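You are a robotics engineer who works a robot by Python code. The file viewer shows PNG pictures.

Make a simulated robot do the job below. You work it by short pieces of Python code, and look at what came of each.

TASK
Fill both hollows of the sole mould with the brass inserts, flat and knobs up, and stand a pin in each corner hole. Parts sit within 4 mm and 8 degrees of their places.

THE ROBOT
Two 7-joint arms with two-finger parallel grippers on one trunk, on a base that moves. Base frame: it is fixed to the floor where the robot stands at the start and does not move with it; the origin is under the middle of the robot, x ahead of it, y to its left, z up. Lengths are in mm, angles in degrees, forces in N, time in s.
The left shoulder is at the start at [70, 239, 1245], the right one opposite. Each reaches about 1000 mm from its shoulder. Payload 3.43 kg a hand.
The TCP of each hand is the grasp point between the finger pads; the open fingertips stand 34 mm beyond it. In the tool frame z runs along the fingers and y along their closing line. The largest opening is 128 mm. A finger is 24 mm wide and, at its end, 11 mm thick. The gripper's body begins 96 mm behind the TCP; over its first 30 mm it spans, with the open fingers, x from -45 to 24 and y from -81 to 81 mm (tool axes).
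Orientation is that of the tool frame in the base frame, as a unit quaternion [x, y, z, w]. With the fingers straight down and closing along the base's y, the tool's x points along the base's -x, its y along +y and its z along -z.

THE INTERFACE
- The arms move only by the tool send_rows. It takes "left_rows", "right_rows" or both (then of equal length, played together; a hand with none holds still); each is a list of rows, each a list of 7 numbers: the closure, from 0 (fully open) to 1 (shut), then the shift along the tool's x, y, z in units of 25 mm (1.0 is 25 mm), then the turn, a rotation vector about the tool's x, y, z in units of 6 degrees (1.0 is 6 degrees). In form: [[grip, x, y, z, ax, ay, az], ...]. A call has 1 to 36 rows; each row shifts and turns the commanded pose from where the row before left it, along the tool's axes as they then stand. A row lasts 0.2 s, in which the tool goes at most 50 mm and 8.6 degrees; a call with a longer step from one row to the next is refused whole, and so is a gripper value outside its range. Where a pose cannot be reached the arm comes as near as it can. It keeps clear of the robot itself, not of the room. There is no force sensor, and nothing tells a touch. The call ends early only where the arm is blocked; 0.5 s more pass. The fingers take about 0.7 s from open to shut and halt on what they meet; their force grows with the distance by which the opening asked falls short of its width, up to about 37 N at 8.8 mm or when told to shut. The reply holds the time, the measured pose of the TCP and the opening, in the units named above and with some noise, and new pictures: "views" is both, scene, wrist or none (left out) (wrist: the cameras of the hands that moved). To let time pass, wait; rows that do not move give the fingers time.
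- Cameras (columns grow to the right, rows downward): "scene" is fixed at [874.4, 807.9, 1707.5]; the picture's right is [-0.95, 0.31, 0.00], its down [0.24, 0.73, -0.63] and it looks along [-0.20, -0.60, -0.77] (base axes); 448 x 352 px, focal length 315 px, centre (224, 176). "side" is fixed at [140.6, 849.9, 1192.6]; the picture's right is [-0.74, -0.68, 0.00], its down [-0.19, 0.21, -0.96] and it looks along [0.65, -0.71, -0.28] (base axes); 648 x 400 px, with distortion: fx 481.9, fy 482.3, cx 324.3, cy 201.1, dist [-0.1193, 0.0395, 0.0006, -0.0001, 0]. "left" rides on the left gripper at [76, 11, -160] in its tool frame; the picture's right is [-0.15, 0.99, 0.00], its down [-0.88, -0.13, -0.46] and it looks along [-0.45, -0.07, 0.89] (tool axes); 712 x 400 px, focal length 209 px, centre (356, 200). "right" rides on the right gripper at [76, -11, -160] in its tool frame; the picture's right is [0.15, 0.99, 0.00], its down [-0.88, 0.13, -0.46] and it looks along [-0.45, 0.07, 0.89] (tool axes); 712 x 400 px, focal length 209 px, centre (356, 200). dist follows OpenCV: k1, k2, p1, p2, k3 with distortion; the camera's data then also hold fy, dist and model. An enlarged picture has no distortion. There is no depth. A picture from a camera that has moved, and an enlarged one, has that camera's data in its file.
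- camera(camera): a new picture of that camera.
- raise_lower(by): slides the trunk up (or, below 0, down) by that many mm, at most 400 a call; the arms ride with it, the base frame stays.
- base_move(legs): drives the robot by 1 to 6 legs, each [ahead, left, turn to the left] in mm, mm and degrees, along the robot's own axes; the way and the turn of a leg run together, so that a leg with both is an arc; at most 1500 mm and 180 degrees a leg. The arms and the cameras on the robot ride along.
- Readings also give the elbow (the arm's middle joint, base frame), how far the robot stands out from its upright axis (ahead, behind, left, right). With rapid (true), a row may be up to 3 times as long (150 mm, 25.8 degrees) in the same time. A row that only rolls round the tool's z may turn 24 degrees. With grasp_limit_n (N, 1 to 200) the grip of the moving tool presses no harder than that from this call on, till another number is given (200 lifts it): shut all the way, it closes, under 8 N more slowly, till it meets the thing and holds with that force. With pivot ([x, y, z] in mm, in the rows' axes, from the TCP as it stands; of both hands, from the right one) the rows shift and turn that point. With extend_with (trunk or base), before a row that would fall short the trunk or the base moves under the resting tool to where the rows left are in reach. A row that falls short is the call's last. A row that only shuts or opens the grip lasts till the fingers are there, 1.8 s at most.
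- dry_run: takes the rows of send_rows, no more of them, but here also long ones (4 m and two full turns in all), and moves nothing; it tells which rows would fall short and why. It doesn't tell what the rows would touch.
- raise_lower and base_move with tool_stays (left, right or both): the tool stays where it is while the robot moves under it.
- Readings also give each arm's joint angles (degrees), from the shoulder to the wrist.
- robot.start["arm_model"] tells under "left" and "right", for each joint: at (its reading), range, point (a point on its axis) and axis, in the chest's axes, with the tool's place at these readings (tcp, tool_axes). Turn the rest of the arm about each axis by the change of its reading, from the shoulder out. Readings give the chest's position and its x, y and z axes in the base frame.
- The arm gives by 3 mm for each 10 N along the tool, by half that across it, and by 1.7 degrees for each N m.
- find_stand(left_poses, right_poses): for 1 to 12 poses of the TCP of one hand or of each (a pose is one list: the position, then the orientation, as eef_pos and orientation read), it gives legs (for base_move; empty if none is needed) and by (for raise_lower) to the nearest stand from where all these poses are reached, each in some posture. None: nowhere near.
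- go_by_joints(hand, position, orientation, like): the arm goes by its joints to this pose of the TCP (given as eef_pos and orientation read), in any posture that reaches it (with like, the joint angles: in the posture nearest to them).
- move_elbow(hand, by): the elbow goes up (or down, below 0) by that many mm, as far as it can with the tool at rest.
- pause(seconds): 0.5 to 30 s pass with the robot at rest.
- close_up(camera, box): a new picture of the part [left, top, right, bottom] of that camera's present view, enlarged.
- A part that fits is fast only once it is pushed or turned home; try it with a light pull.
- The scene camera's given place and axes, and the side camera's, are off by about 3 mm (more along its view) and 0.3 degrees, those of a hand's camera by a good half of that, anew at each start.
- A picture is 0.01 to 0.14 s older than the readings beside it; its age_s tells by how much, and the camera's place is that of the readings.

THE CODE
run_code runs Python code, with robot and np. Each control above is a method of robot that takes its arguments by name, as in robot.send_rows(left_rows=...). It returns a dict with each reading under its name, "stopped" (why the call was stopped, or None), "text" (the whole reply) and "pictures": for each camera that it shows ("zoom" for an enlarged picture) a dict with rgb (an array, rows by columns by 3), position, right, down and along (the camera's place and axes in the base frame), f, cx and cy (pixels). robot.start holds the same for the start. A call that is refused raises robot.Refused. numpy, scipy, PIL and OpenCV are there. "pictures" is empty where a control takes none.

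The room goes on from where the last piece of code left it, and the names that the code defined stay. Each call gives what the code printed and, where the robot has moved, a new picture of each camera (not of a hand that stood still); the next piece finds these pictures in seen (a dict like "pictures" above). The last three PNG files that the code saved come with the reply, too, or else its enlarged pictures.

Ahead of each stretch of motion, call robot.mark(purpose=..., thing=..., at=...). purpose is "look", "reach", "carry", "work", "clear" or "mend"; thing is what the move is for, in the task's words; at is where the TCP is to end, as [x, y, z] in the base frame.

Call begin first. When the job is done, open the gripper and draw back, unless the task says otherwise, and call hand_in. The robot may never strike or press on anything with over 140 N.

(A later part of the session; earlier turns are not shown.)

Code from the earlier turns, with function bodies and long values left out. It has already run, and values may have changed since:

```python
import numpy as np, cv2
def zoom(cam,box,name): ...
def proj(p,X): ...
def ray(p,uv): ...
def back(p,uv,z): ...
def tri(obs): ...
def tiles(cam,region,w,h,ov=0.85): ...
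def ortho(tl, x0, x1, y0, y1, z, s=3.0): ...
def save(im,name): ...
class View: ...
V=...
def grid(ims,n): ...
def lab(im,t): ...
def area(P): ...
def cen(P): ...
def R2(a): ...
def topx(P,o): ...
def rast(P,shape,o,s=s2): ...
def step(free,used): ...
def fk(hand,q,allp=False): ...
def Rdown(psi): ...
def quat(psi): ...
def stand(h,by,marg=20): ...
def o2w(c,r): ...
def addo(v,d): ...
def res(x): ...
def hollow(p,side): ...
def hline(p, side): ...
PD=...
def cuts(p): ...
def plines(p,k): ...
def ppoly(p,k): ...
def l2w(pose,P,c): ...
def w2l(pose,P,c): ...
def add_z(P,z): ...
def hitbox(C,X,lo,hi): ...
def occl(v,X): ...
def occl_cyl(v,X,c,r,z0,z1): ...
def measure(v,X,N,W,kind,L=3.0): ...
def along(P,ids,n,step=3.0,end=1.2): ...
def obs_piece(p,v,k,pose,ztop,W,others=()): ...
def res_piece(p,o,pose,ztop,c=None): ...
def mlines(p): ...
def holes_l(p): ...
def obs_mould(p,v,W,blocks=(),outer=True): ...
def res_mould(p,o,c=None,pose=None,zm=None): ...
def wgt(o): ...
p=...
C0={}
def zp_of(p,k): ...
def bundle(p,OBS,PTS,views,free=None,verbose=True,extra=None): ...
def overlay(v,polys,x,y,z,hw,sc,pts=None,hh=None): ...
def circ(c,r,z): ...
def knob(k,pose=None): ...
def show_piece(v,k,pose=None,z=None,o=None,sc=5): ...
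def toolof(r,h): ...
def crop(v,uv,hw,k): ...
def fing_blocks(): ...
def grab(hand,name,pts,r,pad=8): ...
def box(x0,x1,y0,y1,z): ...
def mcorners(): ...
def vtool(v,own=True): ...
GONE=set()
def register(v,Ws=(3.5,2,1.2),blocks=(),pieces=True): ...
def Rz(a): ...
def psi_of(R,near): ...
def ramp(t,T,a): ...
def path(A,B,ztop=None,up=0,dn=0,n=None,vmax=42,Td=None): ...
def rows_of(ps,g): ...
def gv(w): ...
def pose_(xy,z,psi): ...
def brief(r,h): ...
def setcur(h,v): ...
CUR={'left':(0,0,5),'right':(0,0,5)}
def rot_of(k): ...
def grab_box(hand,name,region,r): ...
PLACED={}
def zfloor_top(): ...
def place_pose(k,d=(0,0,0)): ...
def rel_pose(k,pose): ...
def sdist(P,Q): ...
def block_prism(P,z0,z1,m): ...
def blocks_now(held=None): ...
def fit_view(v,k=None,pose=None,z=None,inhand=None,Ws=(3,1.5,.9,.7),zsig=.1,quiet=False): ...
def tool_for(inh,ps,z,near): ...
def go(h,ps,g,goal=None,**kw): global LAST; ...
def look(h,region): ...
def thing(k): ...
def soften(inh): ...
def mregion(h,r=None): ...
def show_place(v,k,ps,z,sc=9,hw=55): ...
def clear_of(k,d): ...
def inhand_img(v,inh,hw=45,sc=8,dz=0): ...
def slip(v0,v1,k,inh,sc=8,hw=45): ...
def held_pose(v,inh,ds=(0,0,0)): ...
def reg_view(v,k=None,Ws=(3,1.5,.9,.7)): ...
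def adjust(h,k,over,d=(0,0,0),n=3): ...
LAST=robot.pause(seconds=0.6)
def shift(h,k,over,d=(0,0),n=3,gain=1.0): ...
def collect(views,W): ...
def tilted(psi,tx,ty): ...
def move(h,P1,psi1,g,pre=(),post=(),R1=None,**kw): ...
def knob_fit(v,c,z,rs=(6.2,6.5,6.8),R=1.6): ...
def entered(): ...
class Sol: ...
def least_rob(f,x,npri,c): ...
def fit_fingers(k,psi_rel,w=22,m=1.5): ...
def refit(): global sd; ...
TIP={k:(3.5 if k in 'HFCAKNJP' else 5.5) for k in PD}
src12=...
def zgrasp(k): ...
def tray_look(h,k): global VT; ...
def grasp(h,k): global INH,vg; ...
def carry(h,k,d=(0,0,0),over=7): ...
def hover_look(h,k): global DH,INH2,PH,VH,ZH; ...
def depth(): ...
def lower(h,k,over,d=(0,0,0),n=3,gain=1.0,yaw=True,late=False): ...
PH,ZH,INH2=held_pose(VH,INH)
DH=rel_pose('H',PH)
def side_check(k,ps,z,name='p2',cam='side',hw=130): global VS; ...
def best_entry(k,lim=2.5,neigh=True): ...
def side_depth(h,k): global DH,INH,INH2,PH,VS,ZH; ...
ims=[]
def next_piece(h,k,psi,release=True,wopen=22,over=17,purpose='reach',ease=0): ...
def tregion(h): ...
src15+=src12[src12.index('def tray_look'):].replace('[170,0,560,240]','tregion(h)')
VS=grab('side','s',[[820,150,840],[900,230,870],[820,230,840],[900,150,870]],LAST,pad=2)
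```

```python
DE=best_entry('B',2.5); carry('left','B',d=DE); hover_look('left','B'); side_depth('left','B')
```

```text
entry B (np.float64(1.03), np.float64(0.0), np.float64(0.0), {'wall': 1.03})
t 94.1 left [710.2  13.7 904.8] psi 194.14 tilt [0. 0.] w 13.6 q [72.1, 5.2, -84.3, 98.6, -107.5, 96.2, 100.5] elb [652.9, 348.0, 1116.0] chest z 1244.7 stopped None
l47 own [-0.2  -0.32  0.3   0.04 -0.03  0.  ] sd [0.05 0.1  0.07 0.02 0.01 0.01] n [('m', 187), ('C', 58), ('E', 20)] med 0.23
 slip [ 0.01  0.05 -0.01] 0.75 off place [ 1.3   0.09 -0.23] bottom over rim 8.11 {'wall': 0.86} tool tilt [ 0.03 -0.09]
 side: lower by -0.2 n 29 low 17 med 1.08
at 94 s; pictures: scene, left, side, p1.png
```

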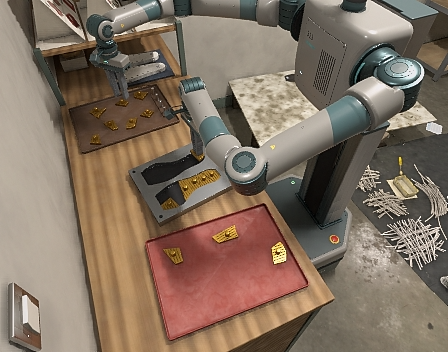

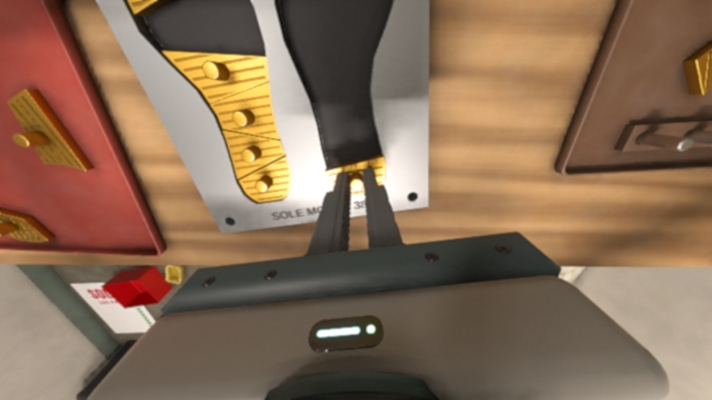

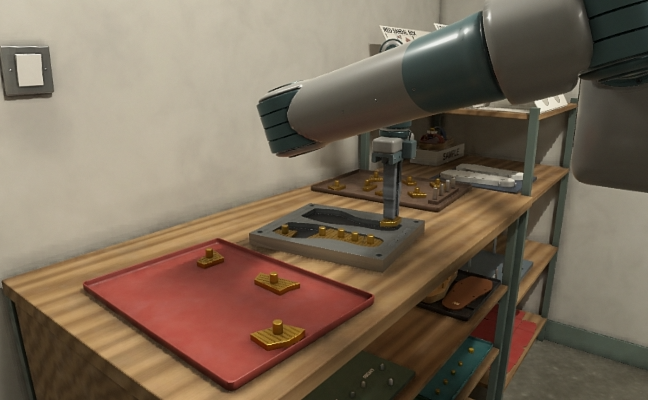

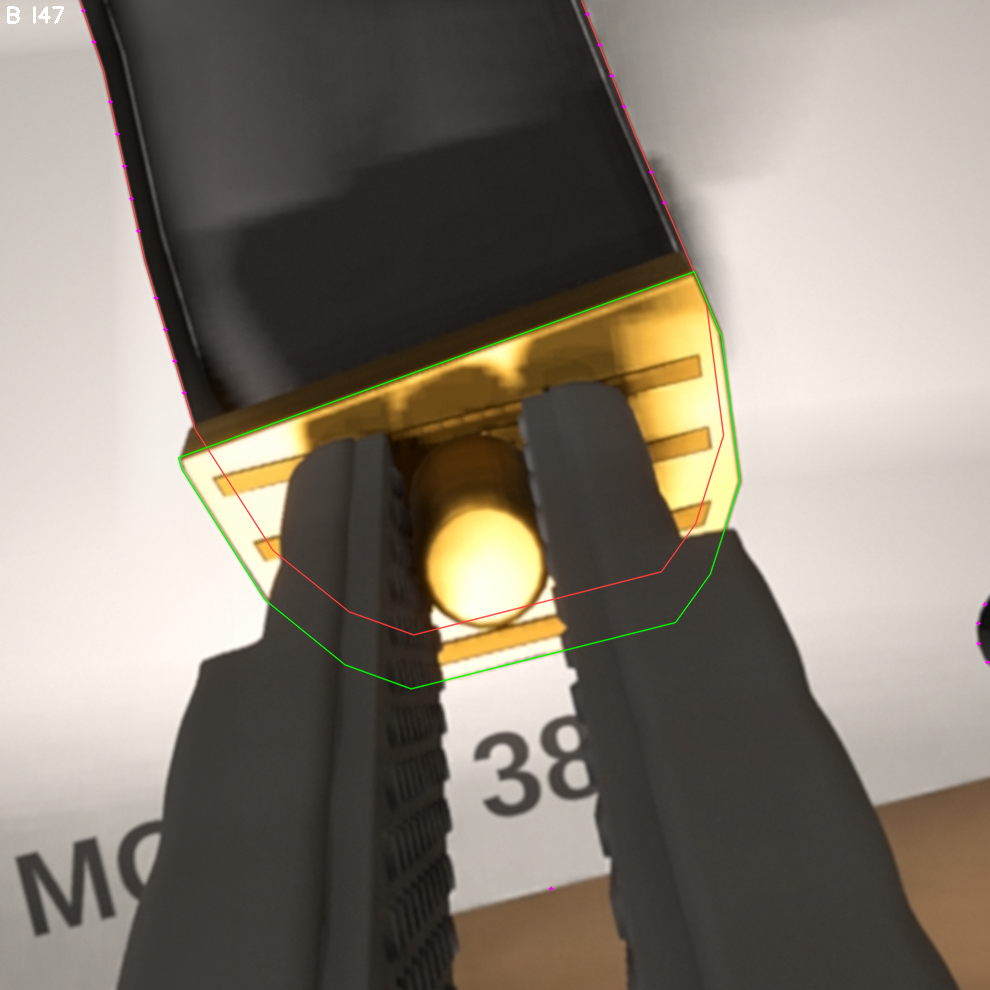

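```python
lower('left','B',-2.2,d=(1.1,-.55,0))
if depth()<-1.4: lower('left','B',-14.4,d=(-.5,.2,0),n=3,yaw=False)
```

```text
t 95.2 left [710.7  12.7 894. ] psi 194.59 tilt [-0.11 -0.01] w 13.6 q [71.3, 5.0, -84.9, 97.7, -108.3, 95.6, 100.5] elb [649.0, 344.3, 1109.9] chest z 1244.7 stopped None
l48 own [-0.82 -0.12  0.39 -0.04 -0.04  0.  ] sd [0.05 0.09 0.06 0.02 0.01 0.01] n [('m', 182), ('C', 46), ('E', 15)] med 0.23
 slip [ 0.02  0.05 -0.04] 0.72 off place [ 1.57 -0.58  0.29] bottom over rim -2.89 {'wall': 0.24} tool tilt [-0.13  0.06]
 asked [ -0.03  -0.67 -10.31] 0 error [ 0.56 -0.02 -0.68]
t 96.2 left [708.4  12.5 882.2] psi 194.59 tilt [0.11 0.01] w 13.6 q [70.5, 5.1, -85.7, 97.7, -109.4, 94.9, 100.6] elb [649.6, 347.5, 1104.5] chest z 1244.7 stopped None
l49 own [-0.49  0.8   0.31  0.04  0.08 -0.  ] sd [0.04 0.09 0.06 0.02 0.01 0.01] n [('m', 179), ('C', 44), ('E', 9)] med 0.26
 slip [ 0.03  0.03 -0.06] 0.68 off place [-0.5  -0.38  0.31] bottom over rim -13.76 {'wall': 0.4} tool tilt [0.07 0.06]
 asked [ -2.2    0.25 -11.51] 0 error [-0.   -0.57  0.64]
at 96 s; pictures: scene, left, side, p1.png
```

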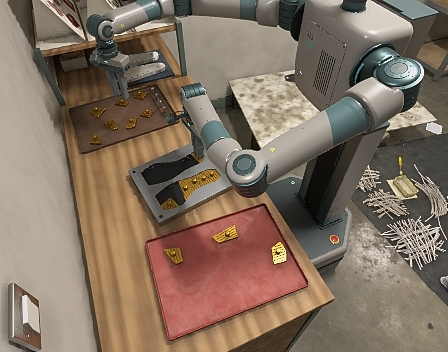

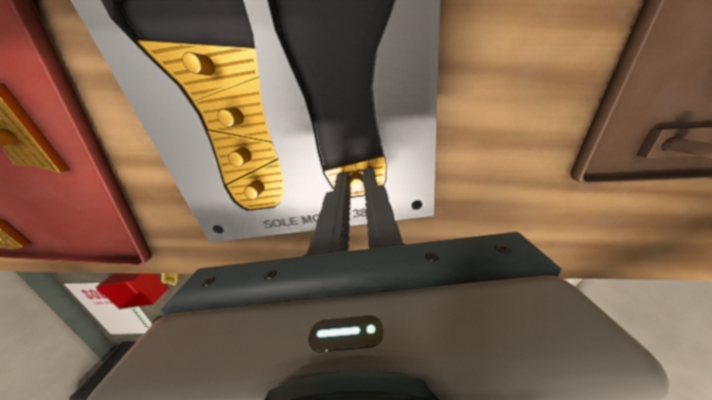

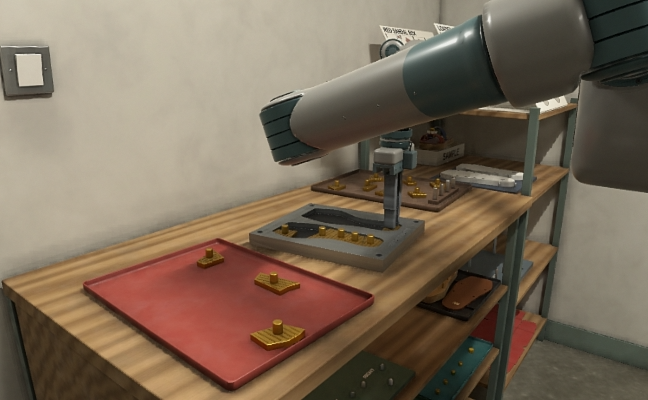

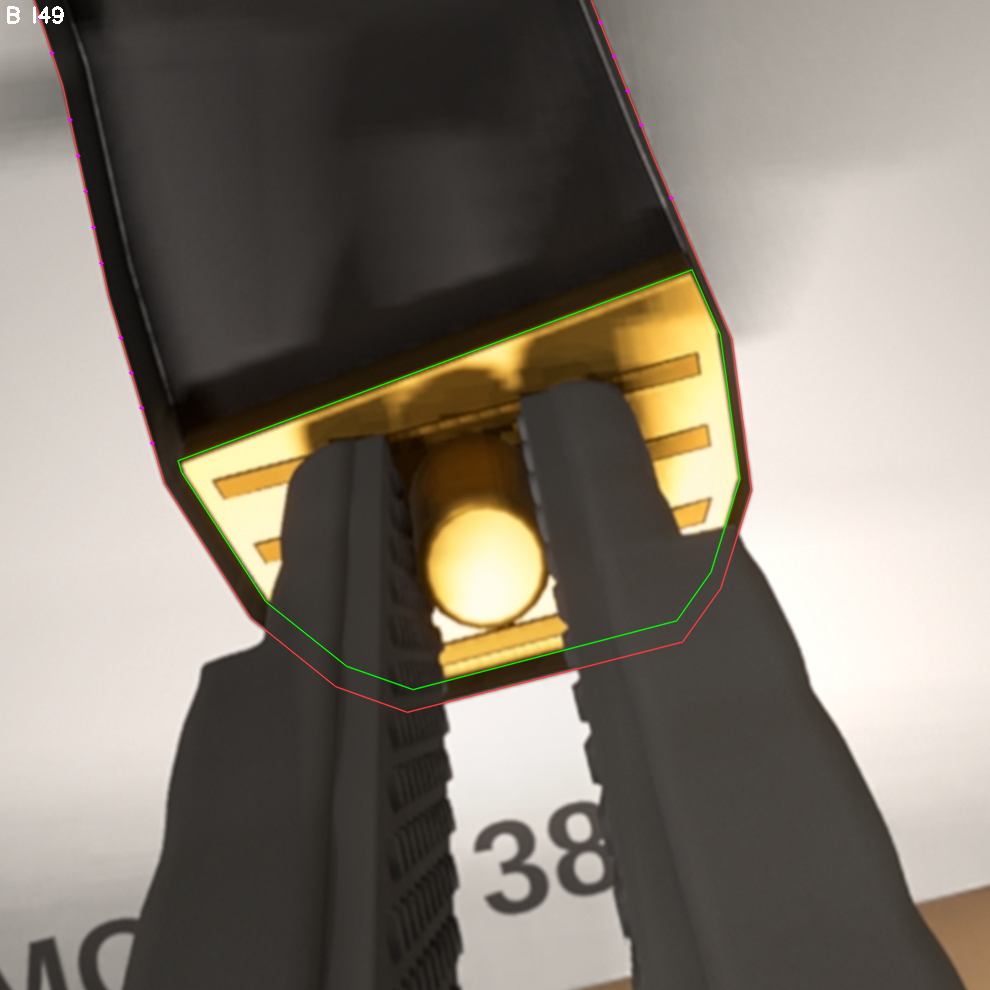

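```python
PLACED['B']=DH.copy(); V[VH.name]=VH
DE=best_entry('C',3.5)
next_piece('left','C',194.3-rot_of('C')); tray_look('left','C'); grasp('left','C')
carry('left','C',d=DE); hover_look('left','C'); side_depth('left','C')
```

```text
entry C (np.float64(1.1778679656440356), np.float64(3.5), np.float64(-0.5), {'wall': 1.39})
t 96.8 left [707.9  12.2 882.7] psi 194.59 tilt [0.11 0.01] w 21.8 q [70.4, 5.1, -85.7, 97.8, -109.4, 94.9, 100.7] elb [647.6, 348.2, 1101.6] chest z 1244.8 stopped None
t 101.1 left [713.  354.4 887.2] psi 107.66 tilt [-0.14 -0.19] w 29.8 q [74.4, 48.6, -88.8, 113.4, -103.8, 84.3, -11.9] elb [516.3, 631.2, 1164.0] chest z 1245.7 stopped None
l50 own [ 0.72 -0.26 -0.93 -0.03  0.09 -0.  ] sd [0.27 0.33 0.21 0.08 0.06 0.02] n [('C', 47), ('A', 43)] med 0.25
 tool [712.49 354.15 885.85] knob off [0.52 0.24] psi 107.61 cmd 107.39 tilt [-0.04 -0.28]
knob fit 0.28 0.4 -0.3 6.5
t 102.6 left [712.  353.4 868.9] psi 107.66 tilt [-0.2  -0.28] w 14.1 q [72.9, 48.2, -89.3, 112.5, -105.2, 83.1, -12.2] elb [513.8, 624.4, 1154.7] chest z 1245.6 stopped None
l51 own [ 0.66 -1.35  0.73 -0.1  -0.04 -0.02] sd [0.34 0.45 0.26 0.09 0.07 0.07] n [('A', 48)] med 0.2
 piece C shift [-0.57 -0.4   0.13  0.  ] sd [0.15 0.25 0.11 0.1 ] z 832.34 [(7, 7, 0.01), (19, 6, 0.01), (29, 27, -0.0)]
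 in hand [ 1.53 -1.25 36.73] [0.17 0.17 0.24]
t 107.3 left [817.5  41.6 902.1] psi 194.36 tilt [0.11 0.01] w 14.1 q [75.6, 4.9, -84.5, 79.9, -105.3, 91.4, 83.3] elb [658.1, 345.8, 1142.1] chest z 1245.4 stopped None
l52 own [-0.25 -0.78  0.23 -0.04 -0.02 -0.07] sd [0.12 0.13 0.06 0.03 0.02 0.02] n [('m', 201)] med 0.5
 slip [ 0.01  0.02 -0.03] 0.86 off place [ 4.89  1.36 -0.2 ] bottom over rim 9.11 {'wall': -0.26} tool tilt [0.15 0.03]
 side: lower by -0.26 n 44 low 27 med 0.45
 off place [ 4.99  1.34 -0.2 ] depth 9.37 {'wall': -0.24}
at 107 s; pictures: scene, left, side, p2.png, p1.png
```

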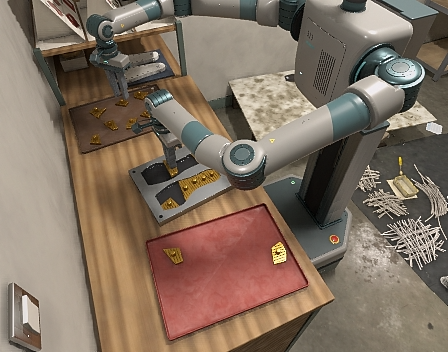

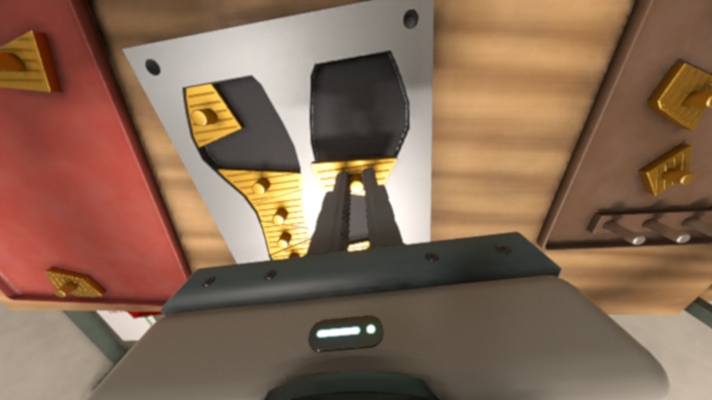

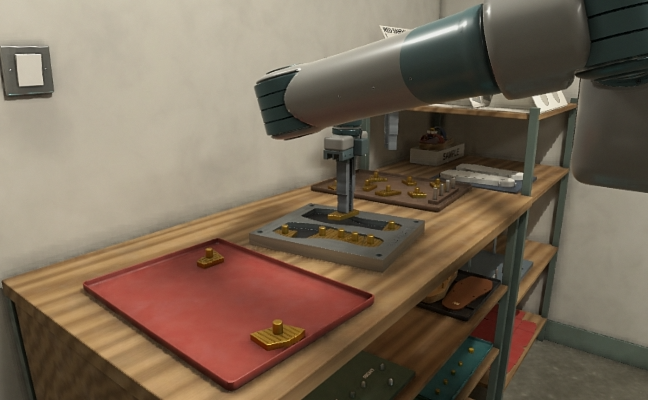

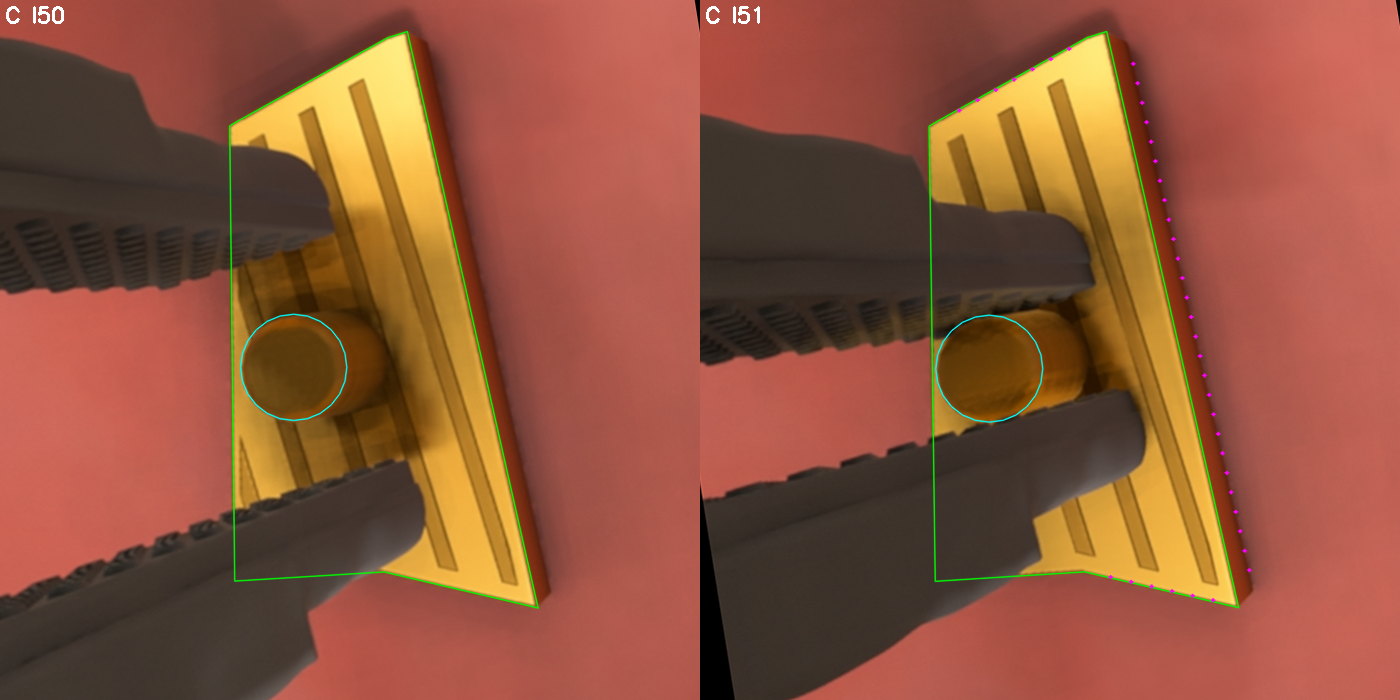

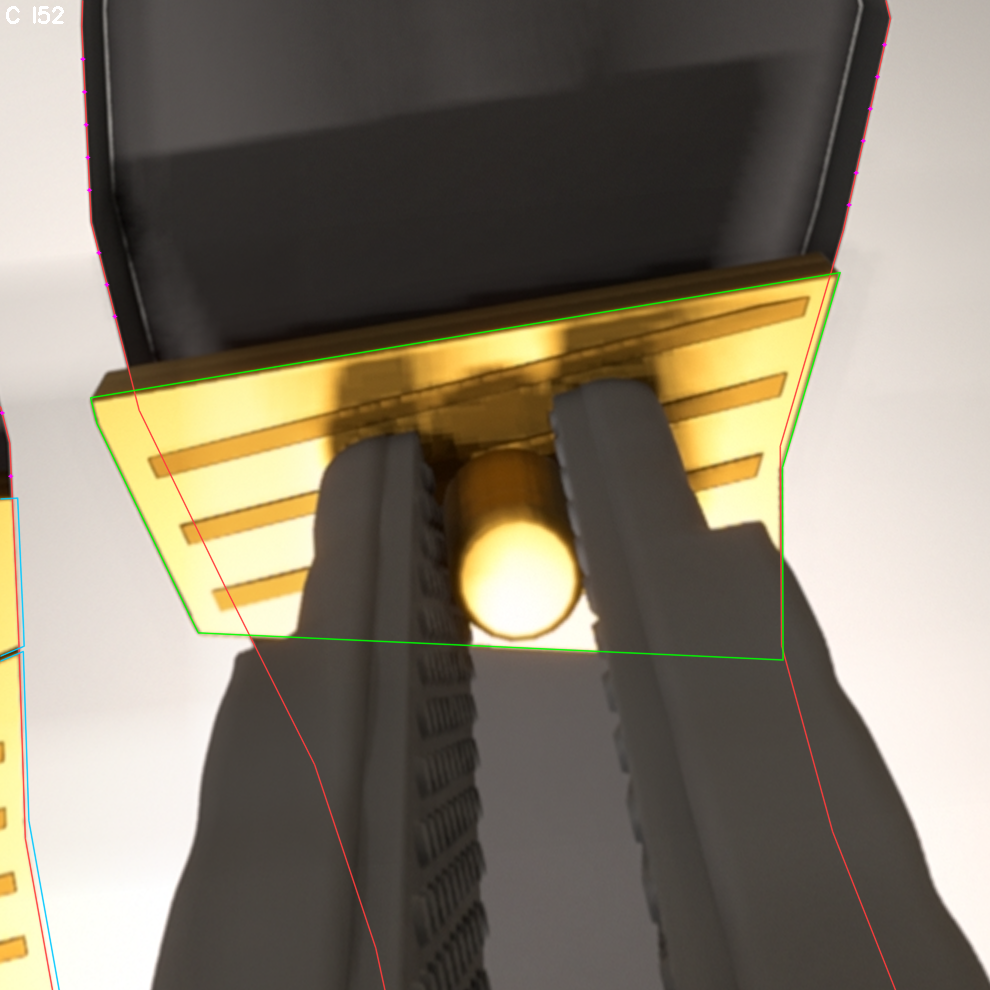

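```python
lower('left','C',-2.5,d=(3.5,-.8,0))
if depth()<-1.6: lower('left','C',-14.4,d=(.1,.3,0),n=3,yaw=True)
```

```text
t 108.5 left [815.9  39.2 888.1] psi 194.36 tilt [0.1  0.13] w 14.1 q [74.6, 4.5, -85.1, 79.1, -106.1, 90.5, 83.2] elb [657.1, 344.9, 1133.3] chest z 1245.4 stopped None
l53 own [-0.92 -0.3   0.73  0.   -0.03 -0.03] sd [0.11 0.12 0.06 0.03 0.02 0.02] n [('m', 190)] med 0.61
 slip [ 0.02  0.   -0.03] 0.86 off place [ 3.61 -1.24 -0.06] bottom over rim -3.43 {'wall': 0.7} tool tilt [0.12 0.07]
 asked [ -0.92  -2.44 -11.87] 0 error [ 0.24 -0.43 -0.93]
t 109.3 left [809.9  39.1 879.7] psi 194.48 tilt [ 0.13 -0.1 ] w 14.1 q [73.8, 4.7, -85.6, 79.6, -106.8, 89.8, 83.7] elb [657.5, 345.0, 1126.6] chest z 1245.4 stopped None
l54 own [-0.27 -0.51  0.22 -0.01 -0.01  0.07] sd [0.09 0.11 0.05 0.03 0.02 0.02] n [('m', 190)] med 0.61
 slip [ 0.02  0.03 -0.07] 0.85 off place [-0.64 -0.41 -0.05] bottom over rim -13.72 {'wall': 0.32} tool tilt [0.09 0.01]
 asked [ -3.78   0.63 -10.97] 0 error [-0.53 -0.83  0.68]
at 109 s; pictures: scene, left, side, p1.png
```

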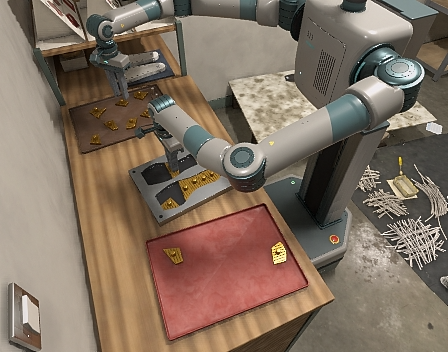

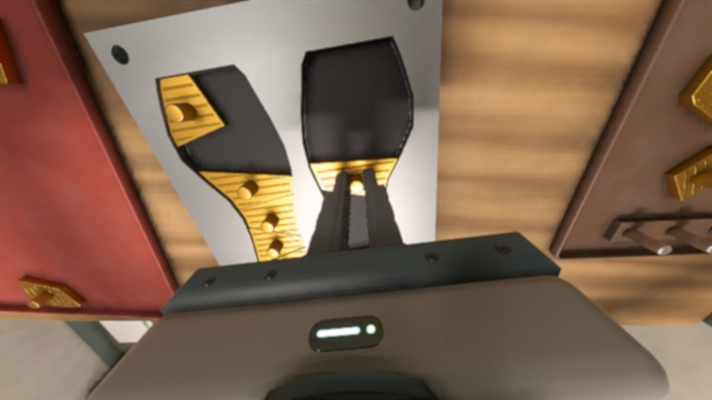

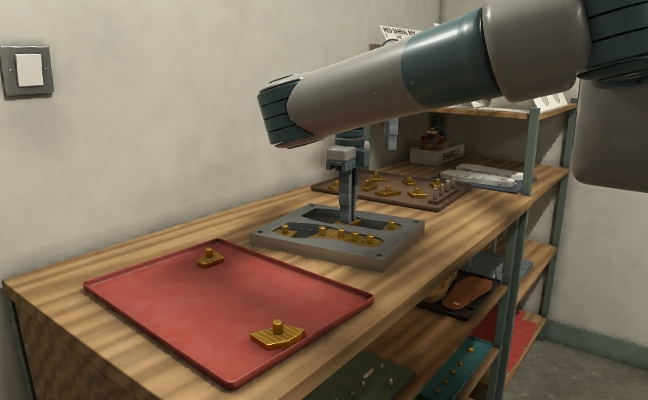

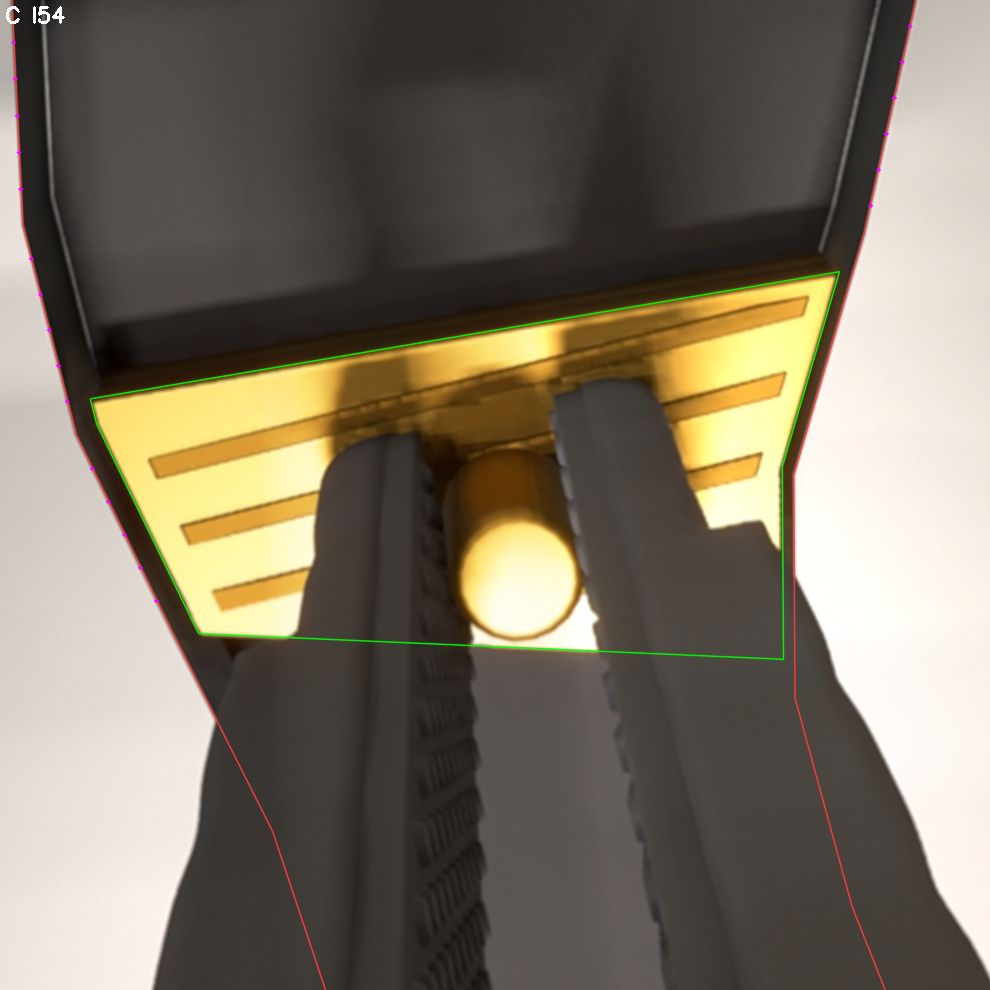

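```python
PLACED['C']=DH.copy(); V[VH.name]=VH
DE=best_entry('E',2.5)
next_piece('left','E',194.3-rot_of('E')); tray_look('left','E'); grasp('left','E')
```

```text
entry E (np.float64(1.7329179606750063), np.float64(0.5), np.float64(1.0), {'wall': 1.86, 'C': 2.0})
t 109.9 left [811.7  38.3 878.1] psi 194.48 tilt [0. 0.] w 21.9 q [73.7, 4.6, -85.6, 79.3, -106.7, 89.7, 83.5] elb [657.5, 345.0, 1126.6] chest z 1245.4 stopped None
t 114.8 left [586.5 458.8 884.6] psi 91.05 tilt [ 0.16 -0.16] w 29.9 q [73.3, 71.2, -92.8, 130.2, -106.6, 79.0, -33.3] elb [369.9, 712.2, 1194.9] chest z 1243.4 stopped None
l55 own [ 0.62 -0.31 -0.78 -0.1   0.15 -0.15] sd [0.21 0.41 0.25 0.1  0.05 0.01] n [('A', 21), ('E', 29)] med 0.38
 tool [587.88 457.87 886.65] knob off [0.08 0.65] psi 90.8 cmd 91.07 tilt [ 0.16 -0.33]
knob fit 0.42 0.1 0.8 6.8
t 116.3 left [587.1 459.1 870.2] psi 91.13 tilt [ 0.08 -0.24] w 13.8 q [71.5, 70.7, -93.4, 129.3, -108.5, 77.5, -33.2] elb [371.0, 712.6, 1185.2] chest z 1243.5 stopped None
l56 own [-0.15 -0.61 -0.83 -0.07  0.08 -0.08] sd [0.77 0.57 0.38 0.11 0.08 0.09] n [('A', 13)] med 0.25
 piece E shift [ 0.26 -0.88  0.01 -0.  ] sd [0.64 0.54 0.25 0.1 ] z 832.34 [(16, 3, 0.04), (17, 6, -0.05), (28, 3, 0.03), (29, 11, 0.01), (30, 3, -0.18)]
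 in hand [-4.12  3.25 38.58] [-0.13  0.34 -0.2 ]
at 116 s; pictures: scene, left, side, p2.png
```

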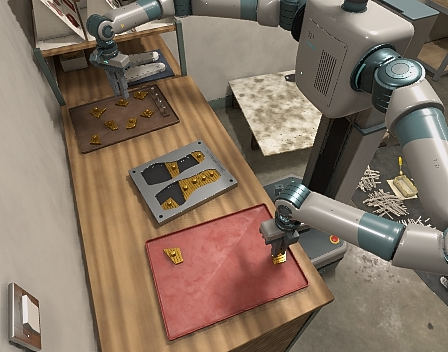

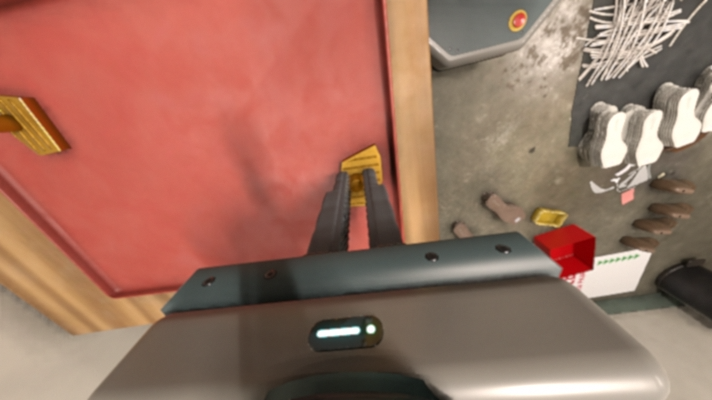

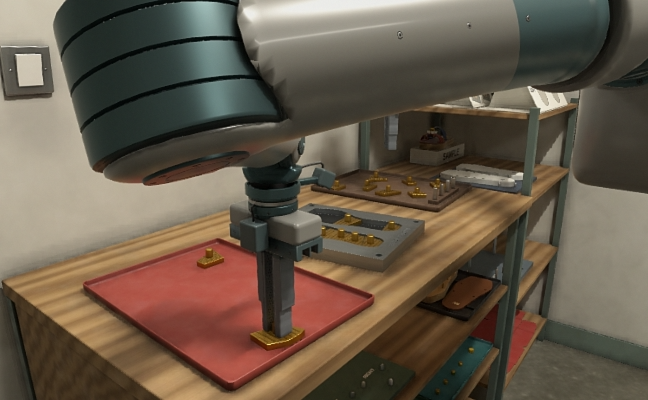

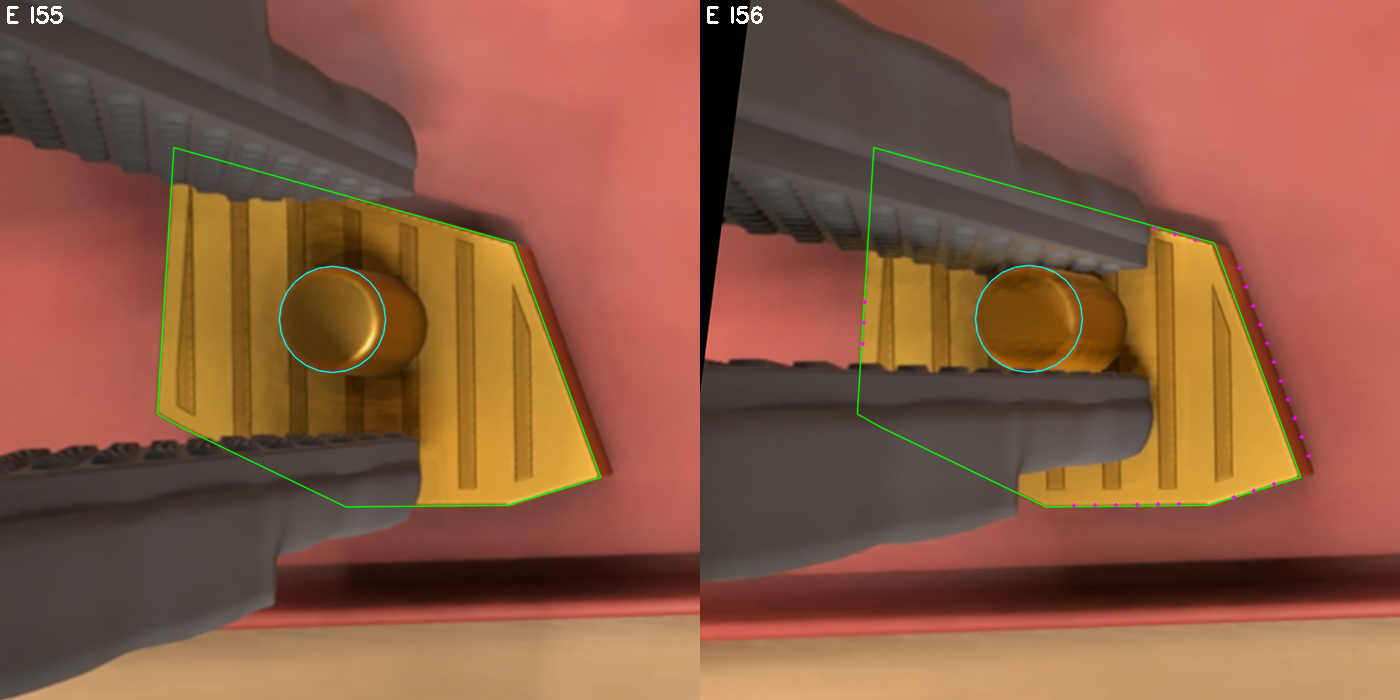

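```python
DE=np.array([1,1.8,0]); carry('left','E',d=DE); hover_look('left','E'); side_depth('left','E')
```

```text
t 121.5 left [867.   26.6 903.3] psi 194.25 tilt [ 0.13 -0.1 ] w 13.8 q [77.3, -0.8, -84.6, 64.7, -104.0, 89.1, 74.0] elb [666.8, 303.6, 1154.4] chest z 1243.9 stopped None
l57 own [-0.4  -0.66  0.51 -0.01  0.07 -0.07] sd [0.12 0.14 0.08 0.03 0.03 0.02] n [('m', 191)] med 0.32
 slip [-0.   -0.    0.12] 0.67 off place [ 1.43  3.93 -0.02] bottom over rim 7.91 {'wall': 4.43, 'C': 2.7} tool tilt [ 0.07 -0.22]
 side: lower by -0.67 n 37 low 27 med 0.54
 off place [ 1.7   3.91 -0.02] depth 8.58 {'wall': 4.33, 'C': 2.97}
at 122 s; pictures: scene, left, side, p1.png
```

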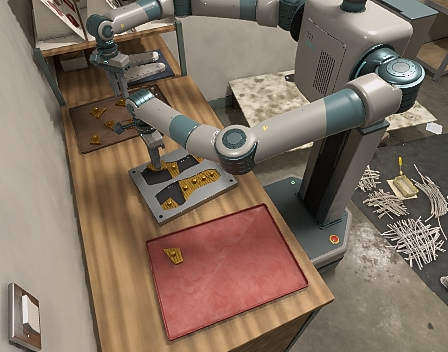

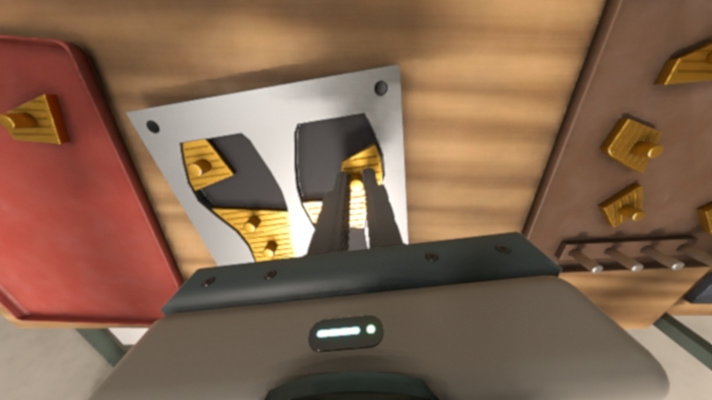

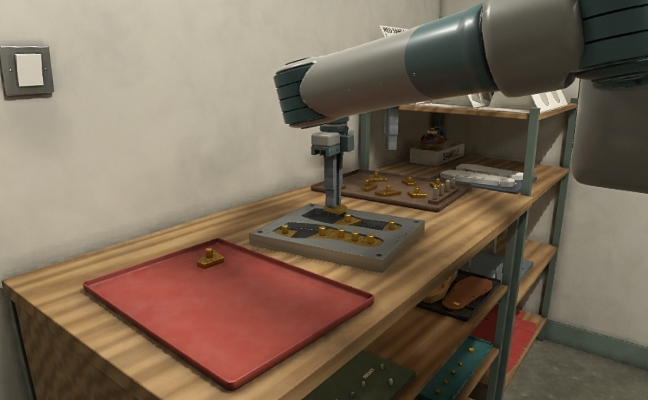

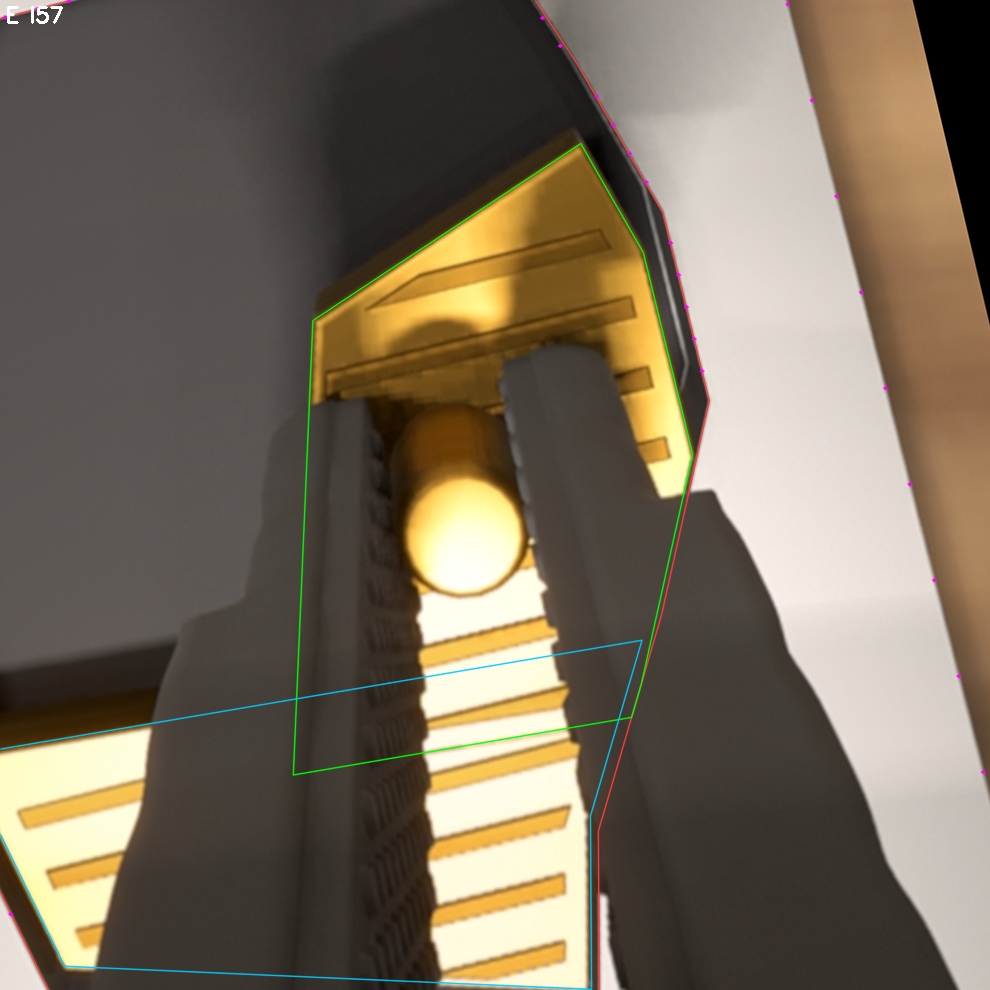

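```python
lower('left','E',-6.5,d=(1,1.5,0))
if depth()<-5: lower('left','E',-14.3,d=(-.4,-.1,0),n=3,yaw=True)
```

```text
t 122.5 left [866.9  23.  887.1] psi 194.25 tilt [ 0.13 -0.1 ] w 13.8 q [76.3, -1.3, -85.3, 63.7, -104.6, 88.0, 73.7] elb [662.8, 299.4, 1144.9] chest z 1243.9 stopped None
l58 own [-0.71  0.71  0.59  0.05 -0.09 -0.03] sd [0.11 0.13 0.08 0.03 0.03 0.02] n [('m', 175)] med 0.34
 slip [ 0.   -0.01  0.09] 0.67 off place [ 0.63  1.45 -0.02] bottom over rim -5.79 {'wall': 2.25, 'C': 2.1} tool tilt [ 0.08 -0.2 ]
 asked [ -0.09  -2.51 -15.08] 0 error [-0.36 -0.15  0.71]
t 123.4 left [865.8  22.7 880.1] psi 194.25 tilt [ 0.13 -0.1 ] w 13.8 q [75.8, -1.6, -85.6, 63.1, -105.0, 87.4, 73.6] elb [664.4, 299.2, 1141.7] chest z 1243.9 stopped None
l59 own [ 0.74  0.38 -0.58  0.02 -0.07 -0.06] sd [0.1  0.13 0.08 0.03 0.03 0.02] n [('m', 174)] med 0.36
 slip [0.   0.03 0.02] 0.66 off place [-0.3   0.24 -0.02] bottom over rim -13.64 {'wall': 1.09, 'C': 1.27} tool tilt [ 0.03 -0.19]
 asked [-0.61 -1.75 -8.51] 0 error [0.04 0.34 0.66]
at 123 s; pictures: scene, left, side, p1.png
```

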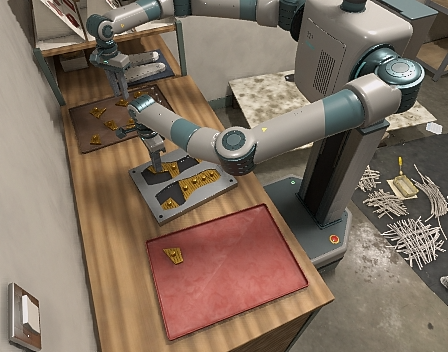

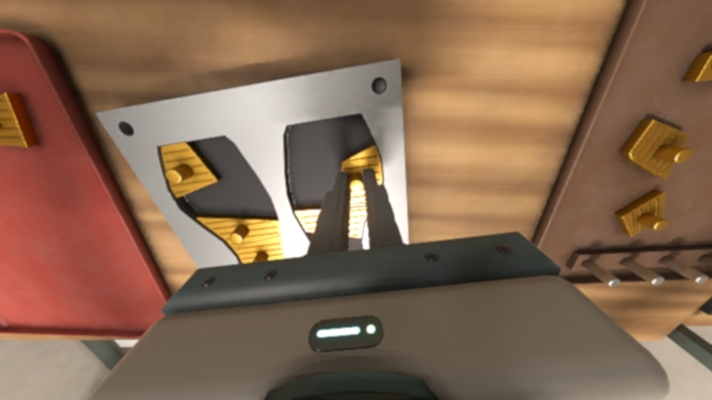

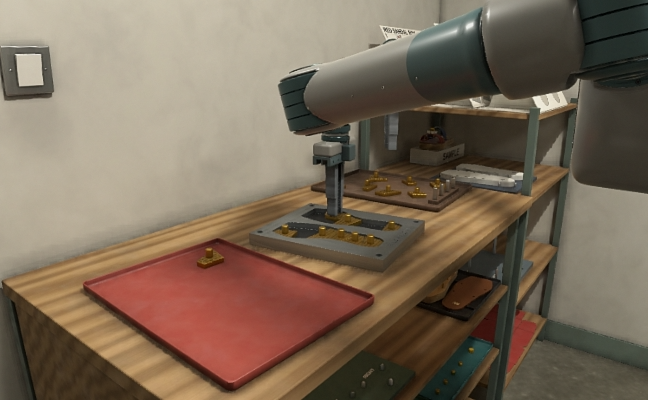

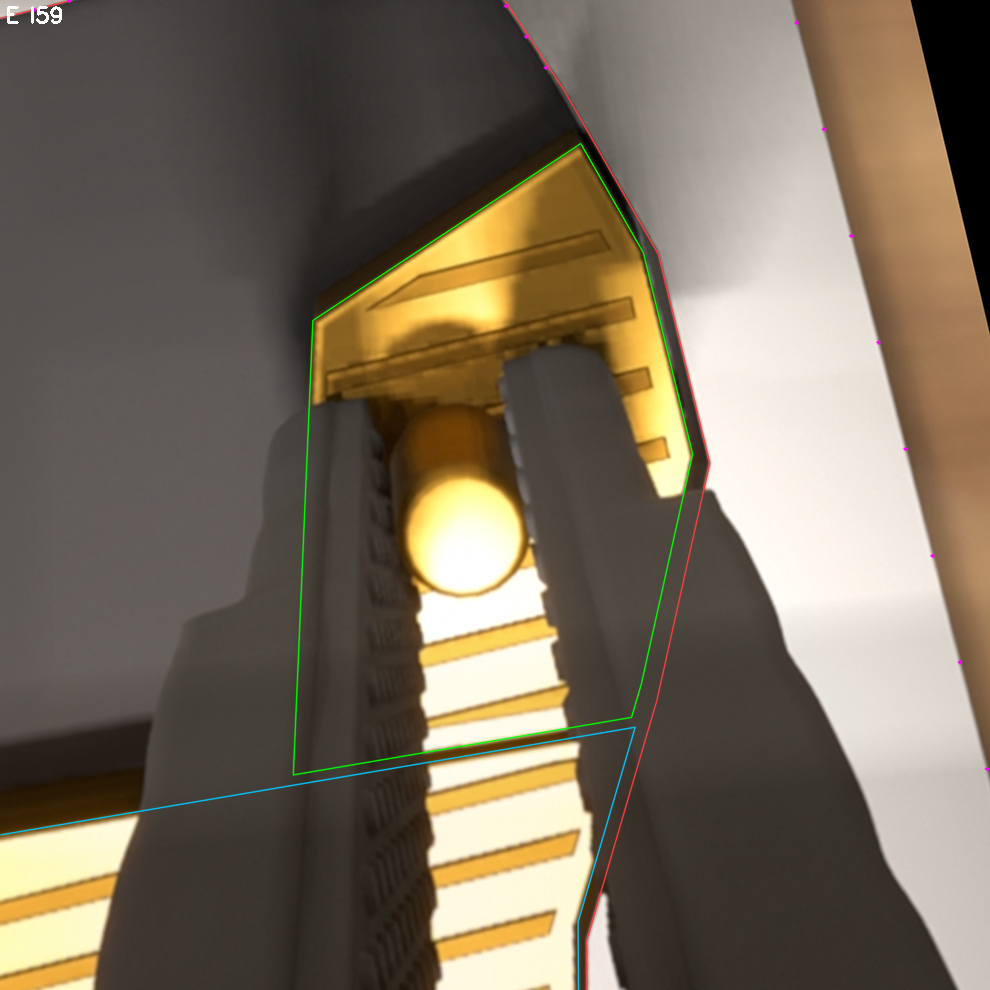

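```python
PLACED['E']=DH.copy(); V[VH.name]=VH
DE=best_entry('A',3)
next_piece('left','A',194.3-rot_of('A'),wopen=20); tray_look('left','A'); grasp('left','A')
```

```text
entry A (np.float64(0.9), np.float64(0.5), np.float64(0.0), {'wall': 0.93, 'C': 2.04, 'E': 0.96})
t 124.0 left [866.4  20.8 879. ] psi 194.14 tilt [-0.23 -0.03] w 19.9 q [75.7, -1.9, -85.7, 62.6, -105.0, 87.4, 73.3] elb [662.1, 298.3, 1143.3] chest z 1243.9 stopped None
t 127.8 left [887.1 364.9 882.9] psi 185.39 tilt [ 0.13 -0.22] w 29.9 q [75.8, 32.6, -83.3, 74.5, -101.2, 85.5, 42.0] elb [592.8, 541.0, 1155.6] chest z 1244.2 stopped None
l60 own [ 0.39 -0.29 -0.91 -0.03 -0.02 -0.02] sd [0.42 0.44 0.42 0.11 0.11 0.09] n [('A', 26)] med 0.15
 tool [888.02 364.78 884.53] knob off [-0.04  0.48] psi 185.35 cmd 184.96 tilt [-0.05 -0.2 ]
knob fit 0.78 -0.6 -0.3 6.2
t 129.5 left [886.7 362.3 869.6] psi 184.93 tilt [ 0.13 -0.34] w 13.7 q [74.8, 32.2, -83.6, 73.8, -101.8, 84.3, 41.3] elb [595.9, 537.4, 1148.5] chest z 1244.2 stopped None
l61 own [-0.12 -0.32  0.45 -0.02  0.01  0.  ] sd [0.86 0.79 0.54 0.12 0.12 0.12] n [] med 0.2
 piece A shift [-0.96 -1.2  -0.57  0.01] sd [0.95 0.96 0.21 0.1 ] z 832.35 [(8, 1, 0.0), (28, 2, 0.04), (29, 15, 0.01), (30, 7, 0.01)]
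 in hand [-5.5  -0.57 38.63] [ 0.43 -0.05  0.29]
at 130 s; pictures: scene, left, side, p2.png
```

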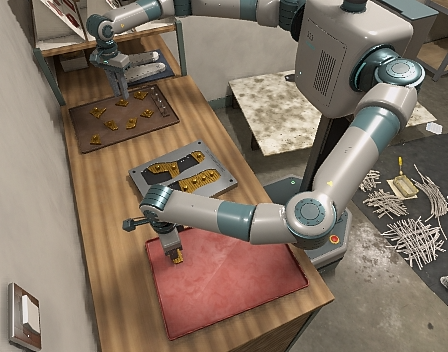

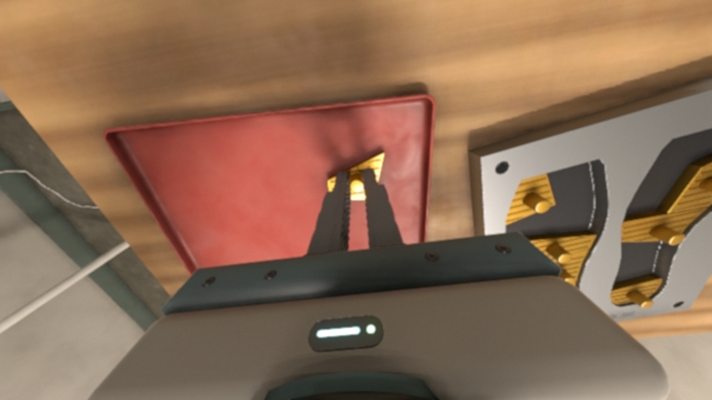

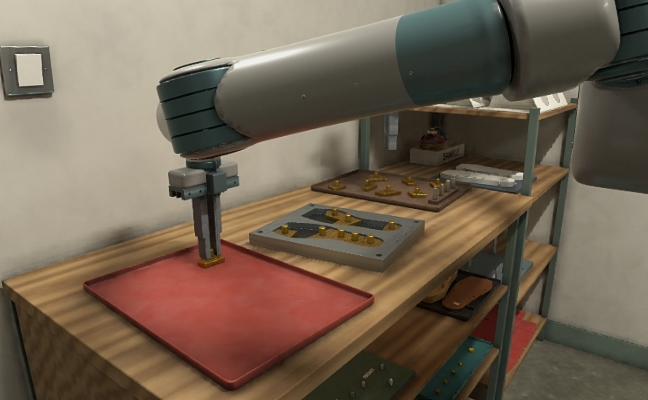

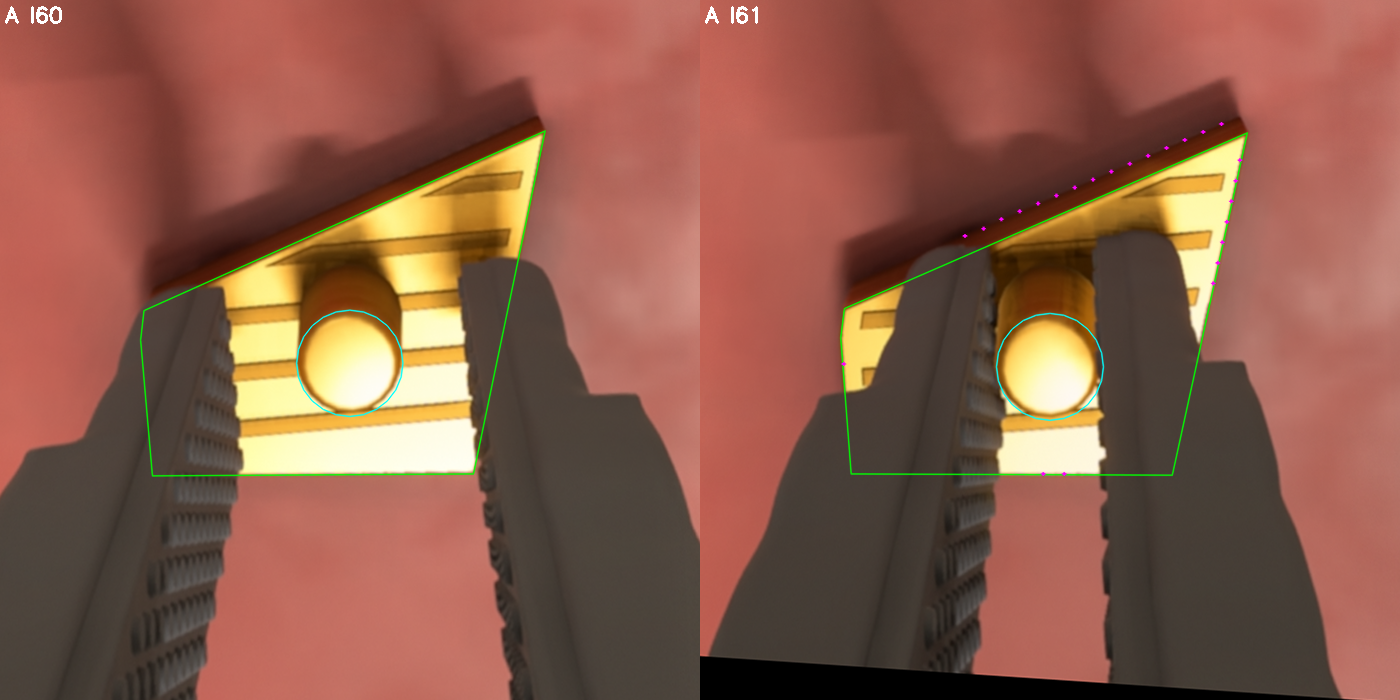

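```python
vg=look('left',[300,90,712,250]); ps_,z_,INH=fit_view(vg,'A',p['psA'],zp_of(p,'A')); setcur('left',vg); print(INH[0])
DE=np.array([1,-.9,0]); carry('left','A',d=DE); hover_look('left','A'); side_depth('left','A')
```

```text
l62 own [ 0.42 -1.15  0.33 -0.02  0.11  0.01] sd [0.1  0.24 0.31 0.06 0.05 0.02] n [('m', 80)] med 0.33
 piece A shift [-0.09 -1.35 -0.65 -0.  ] sd [0.12 0.17 0.19 0.1 ] z 832.34 [(8, 1, -0.06), (28, 1, 0.02), (29, 14, -0.0), (30, 8, 0.01)]
[-5.39349753 -0.60258832 38.36962219]
t 133.2 left [854.1  61.6 900.9] psi 195.17 tilt [-0.02  0.11] w 13.7 q [76.7, 4.9, -84.5, 72.7, -104.2, 90.0, 77.3] elb [662.5, 345.1, 1147.1] chest z 1243.0 stopped None
l63 own [-0.83  0.48 -0.22  0.1  -0.06  0.06] sd [0.15 0.14 0.05 0.03 0.03 0.02] n [('m', 190)] med 0.39
 slip [0.02 0.01 0.05] 0.83 off place [ 0.64 -0.36  0.31] bottom over rim 7.04 {'wall': 1.24, 'C': 2.05, 'E': 0.59} tool tilt [0.06 0.06]
 side: lower by -0.6 n 20 low 11 med 0.4
 off place [ 0.89 -0.39  0.31] depth 7.64 {'wall': 1.22, 'C': 2.3, 'E': 0.63}
at 133 s; pictures: scene, left, side, p1.png
```

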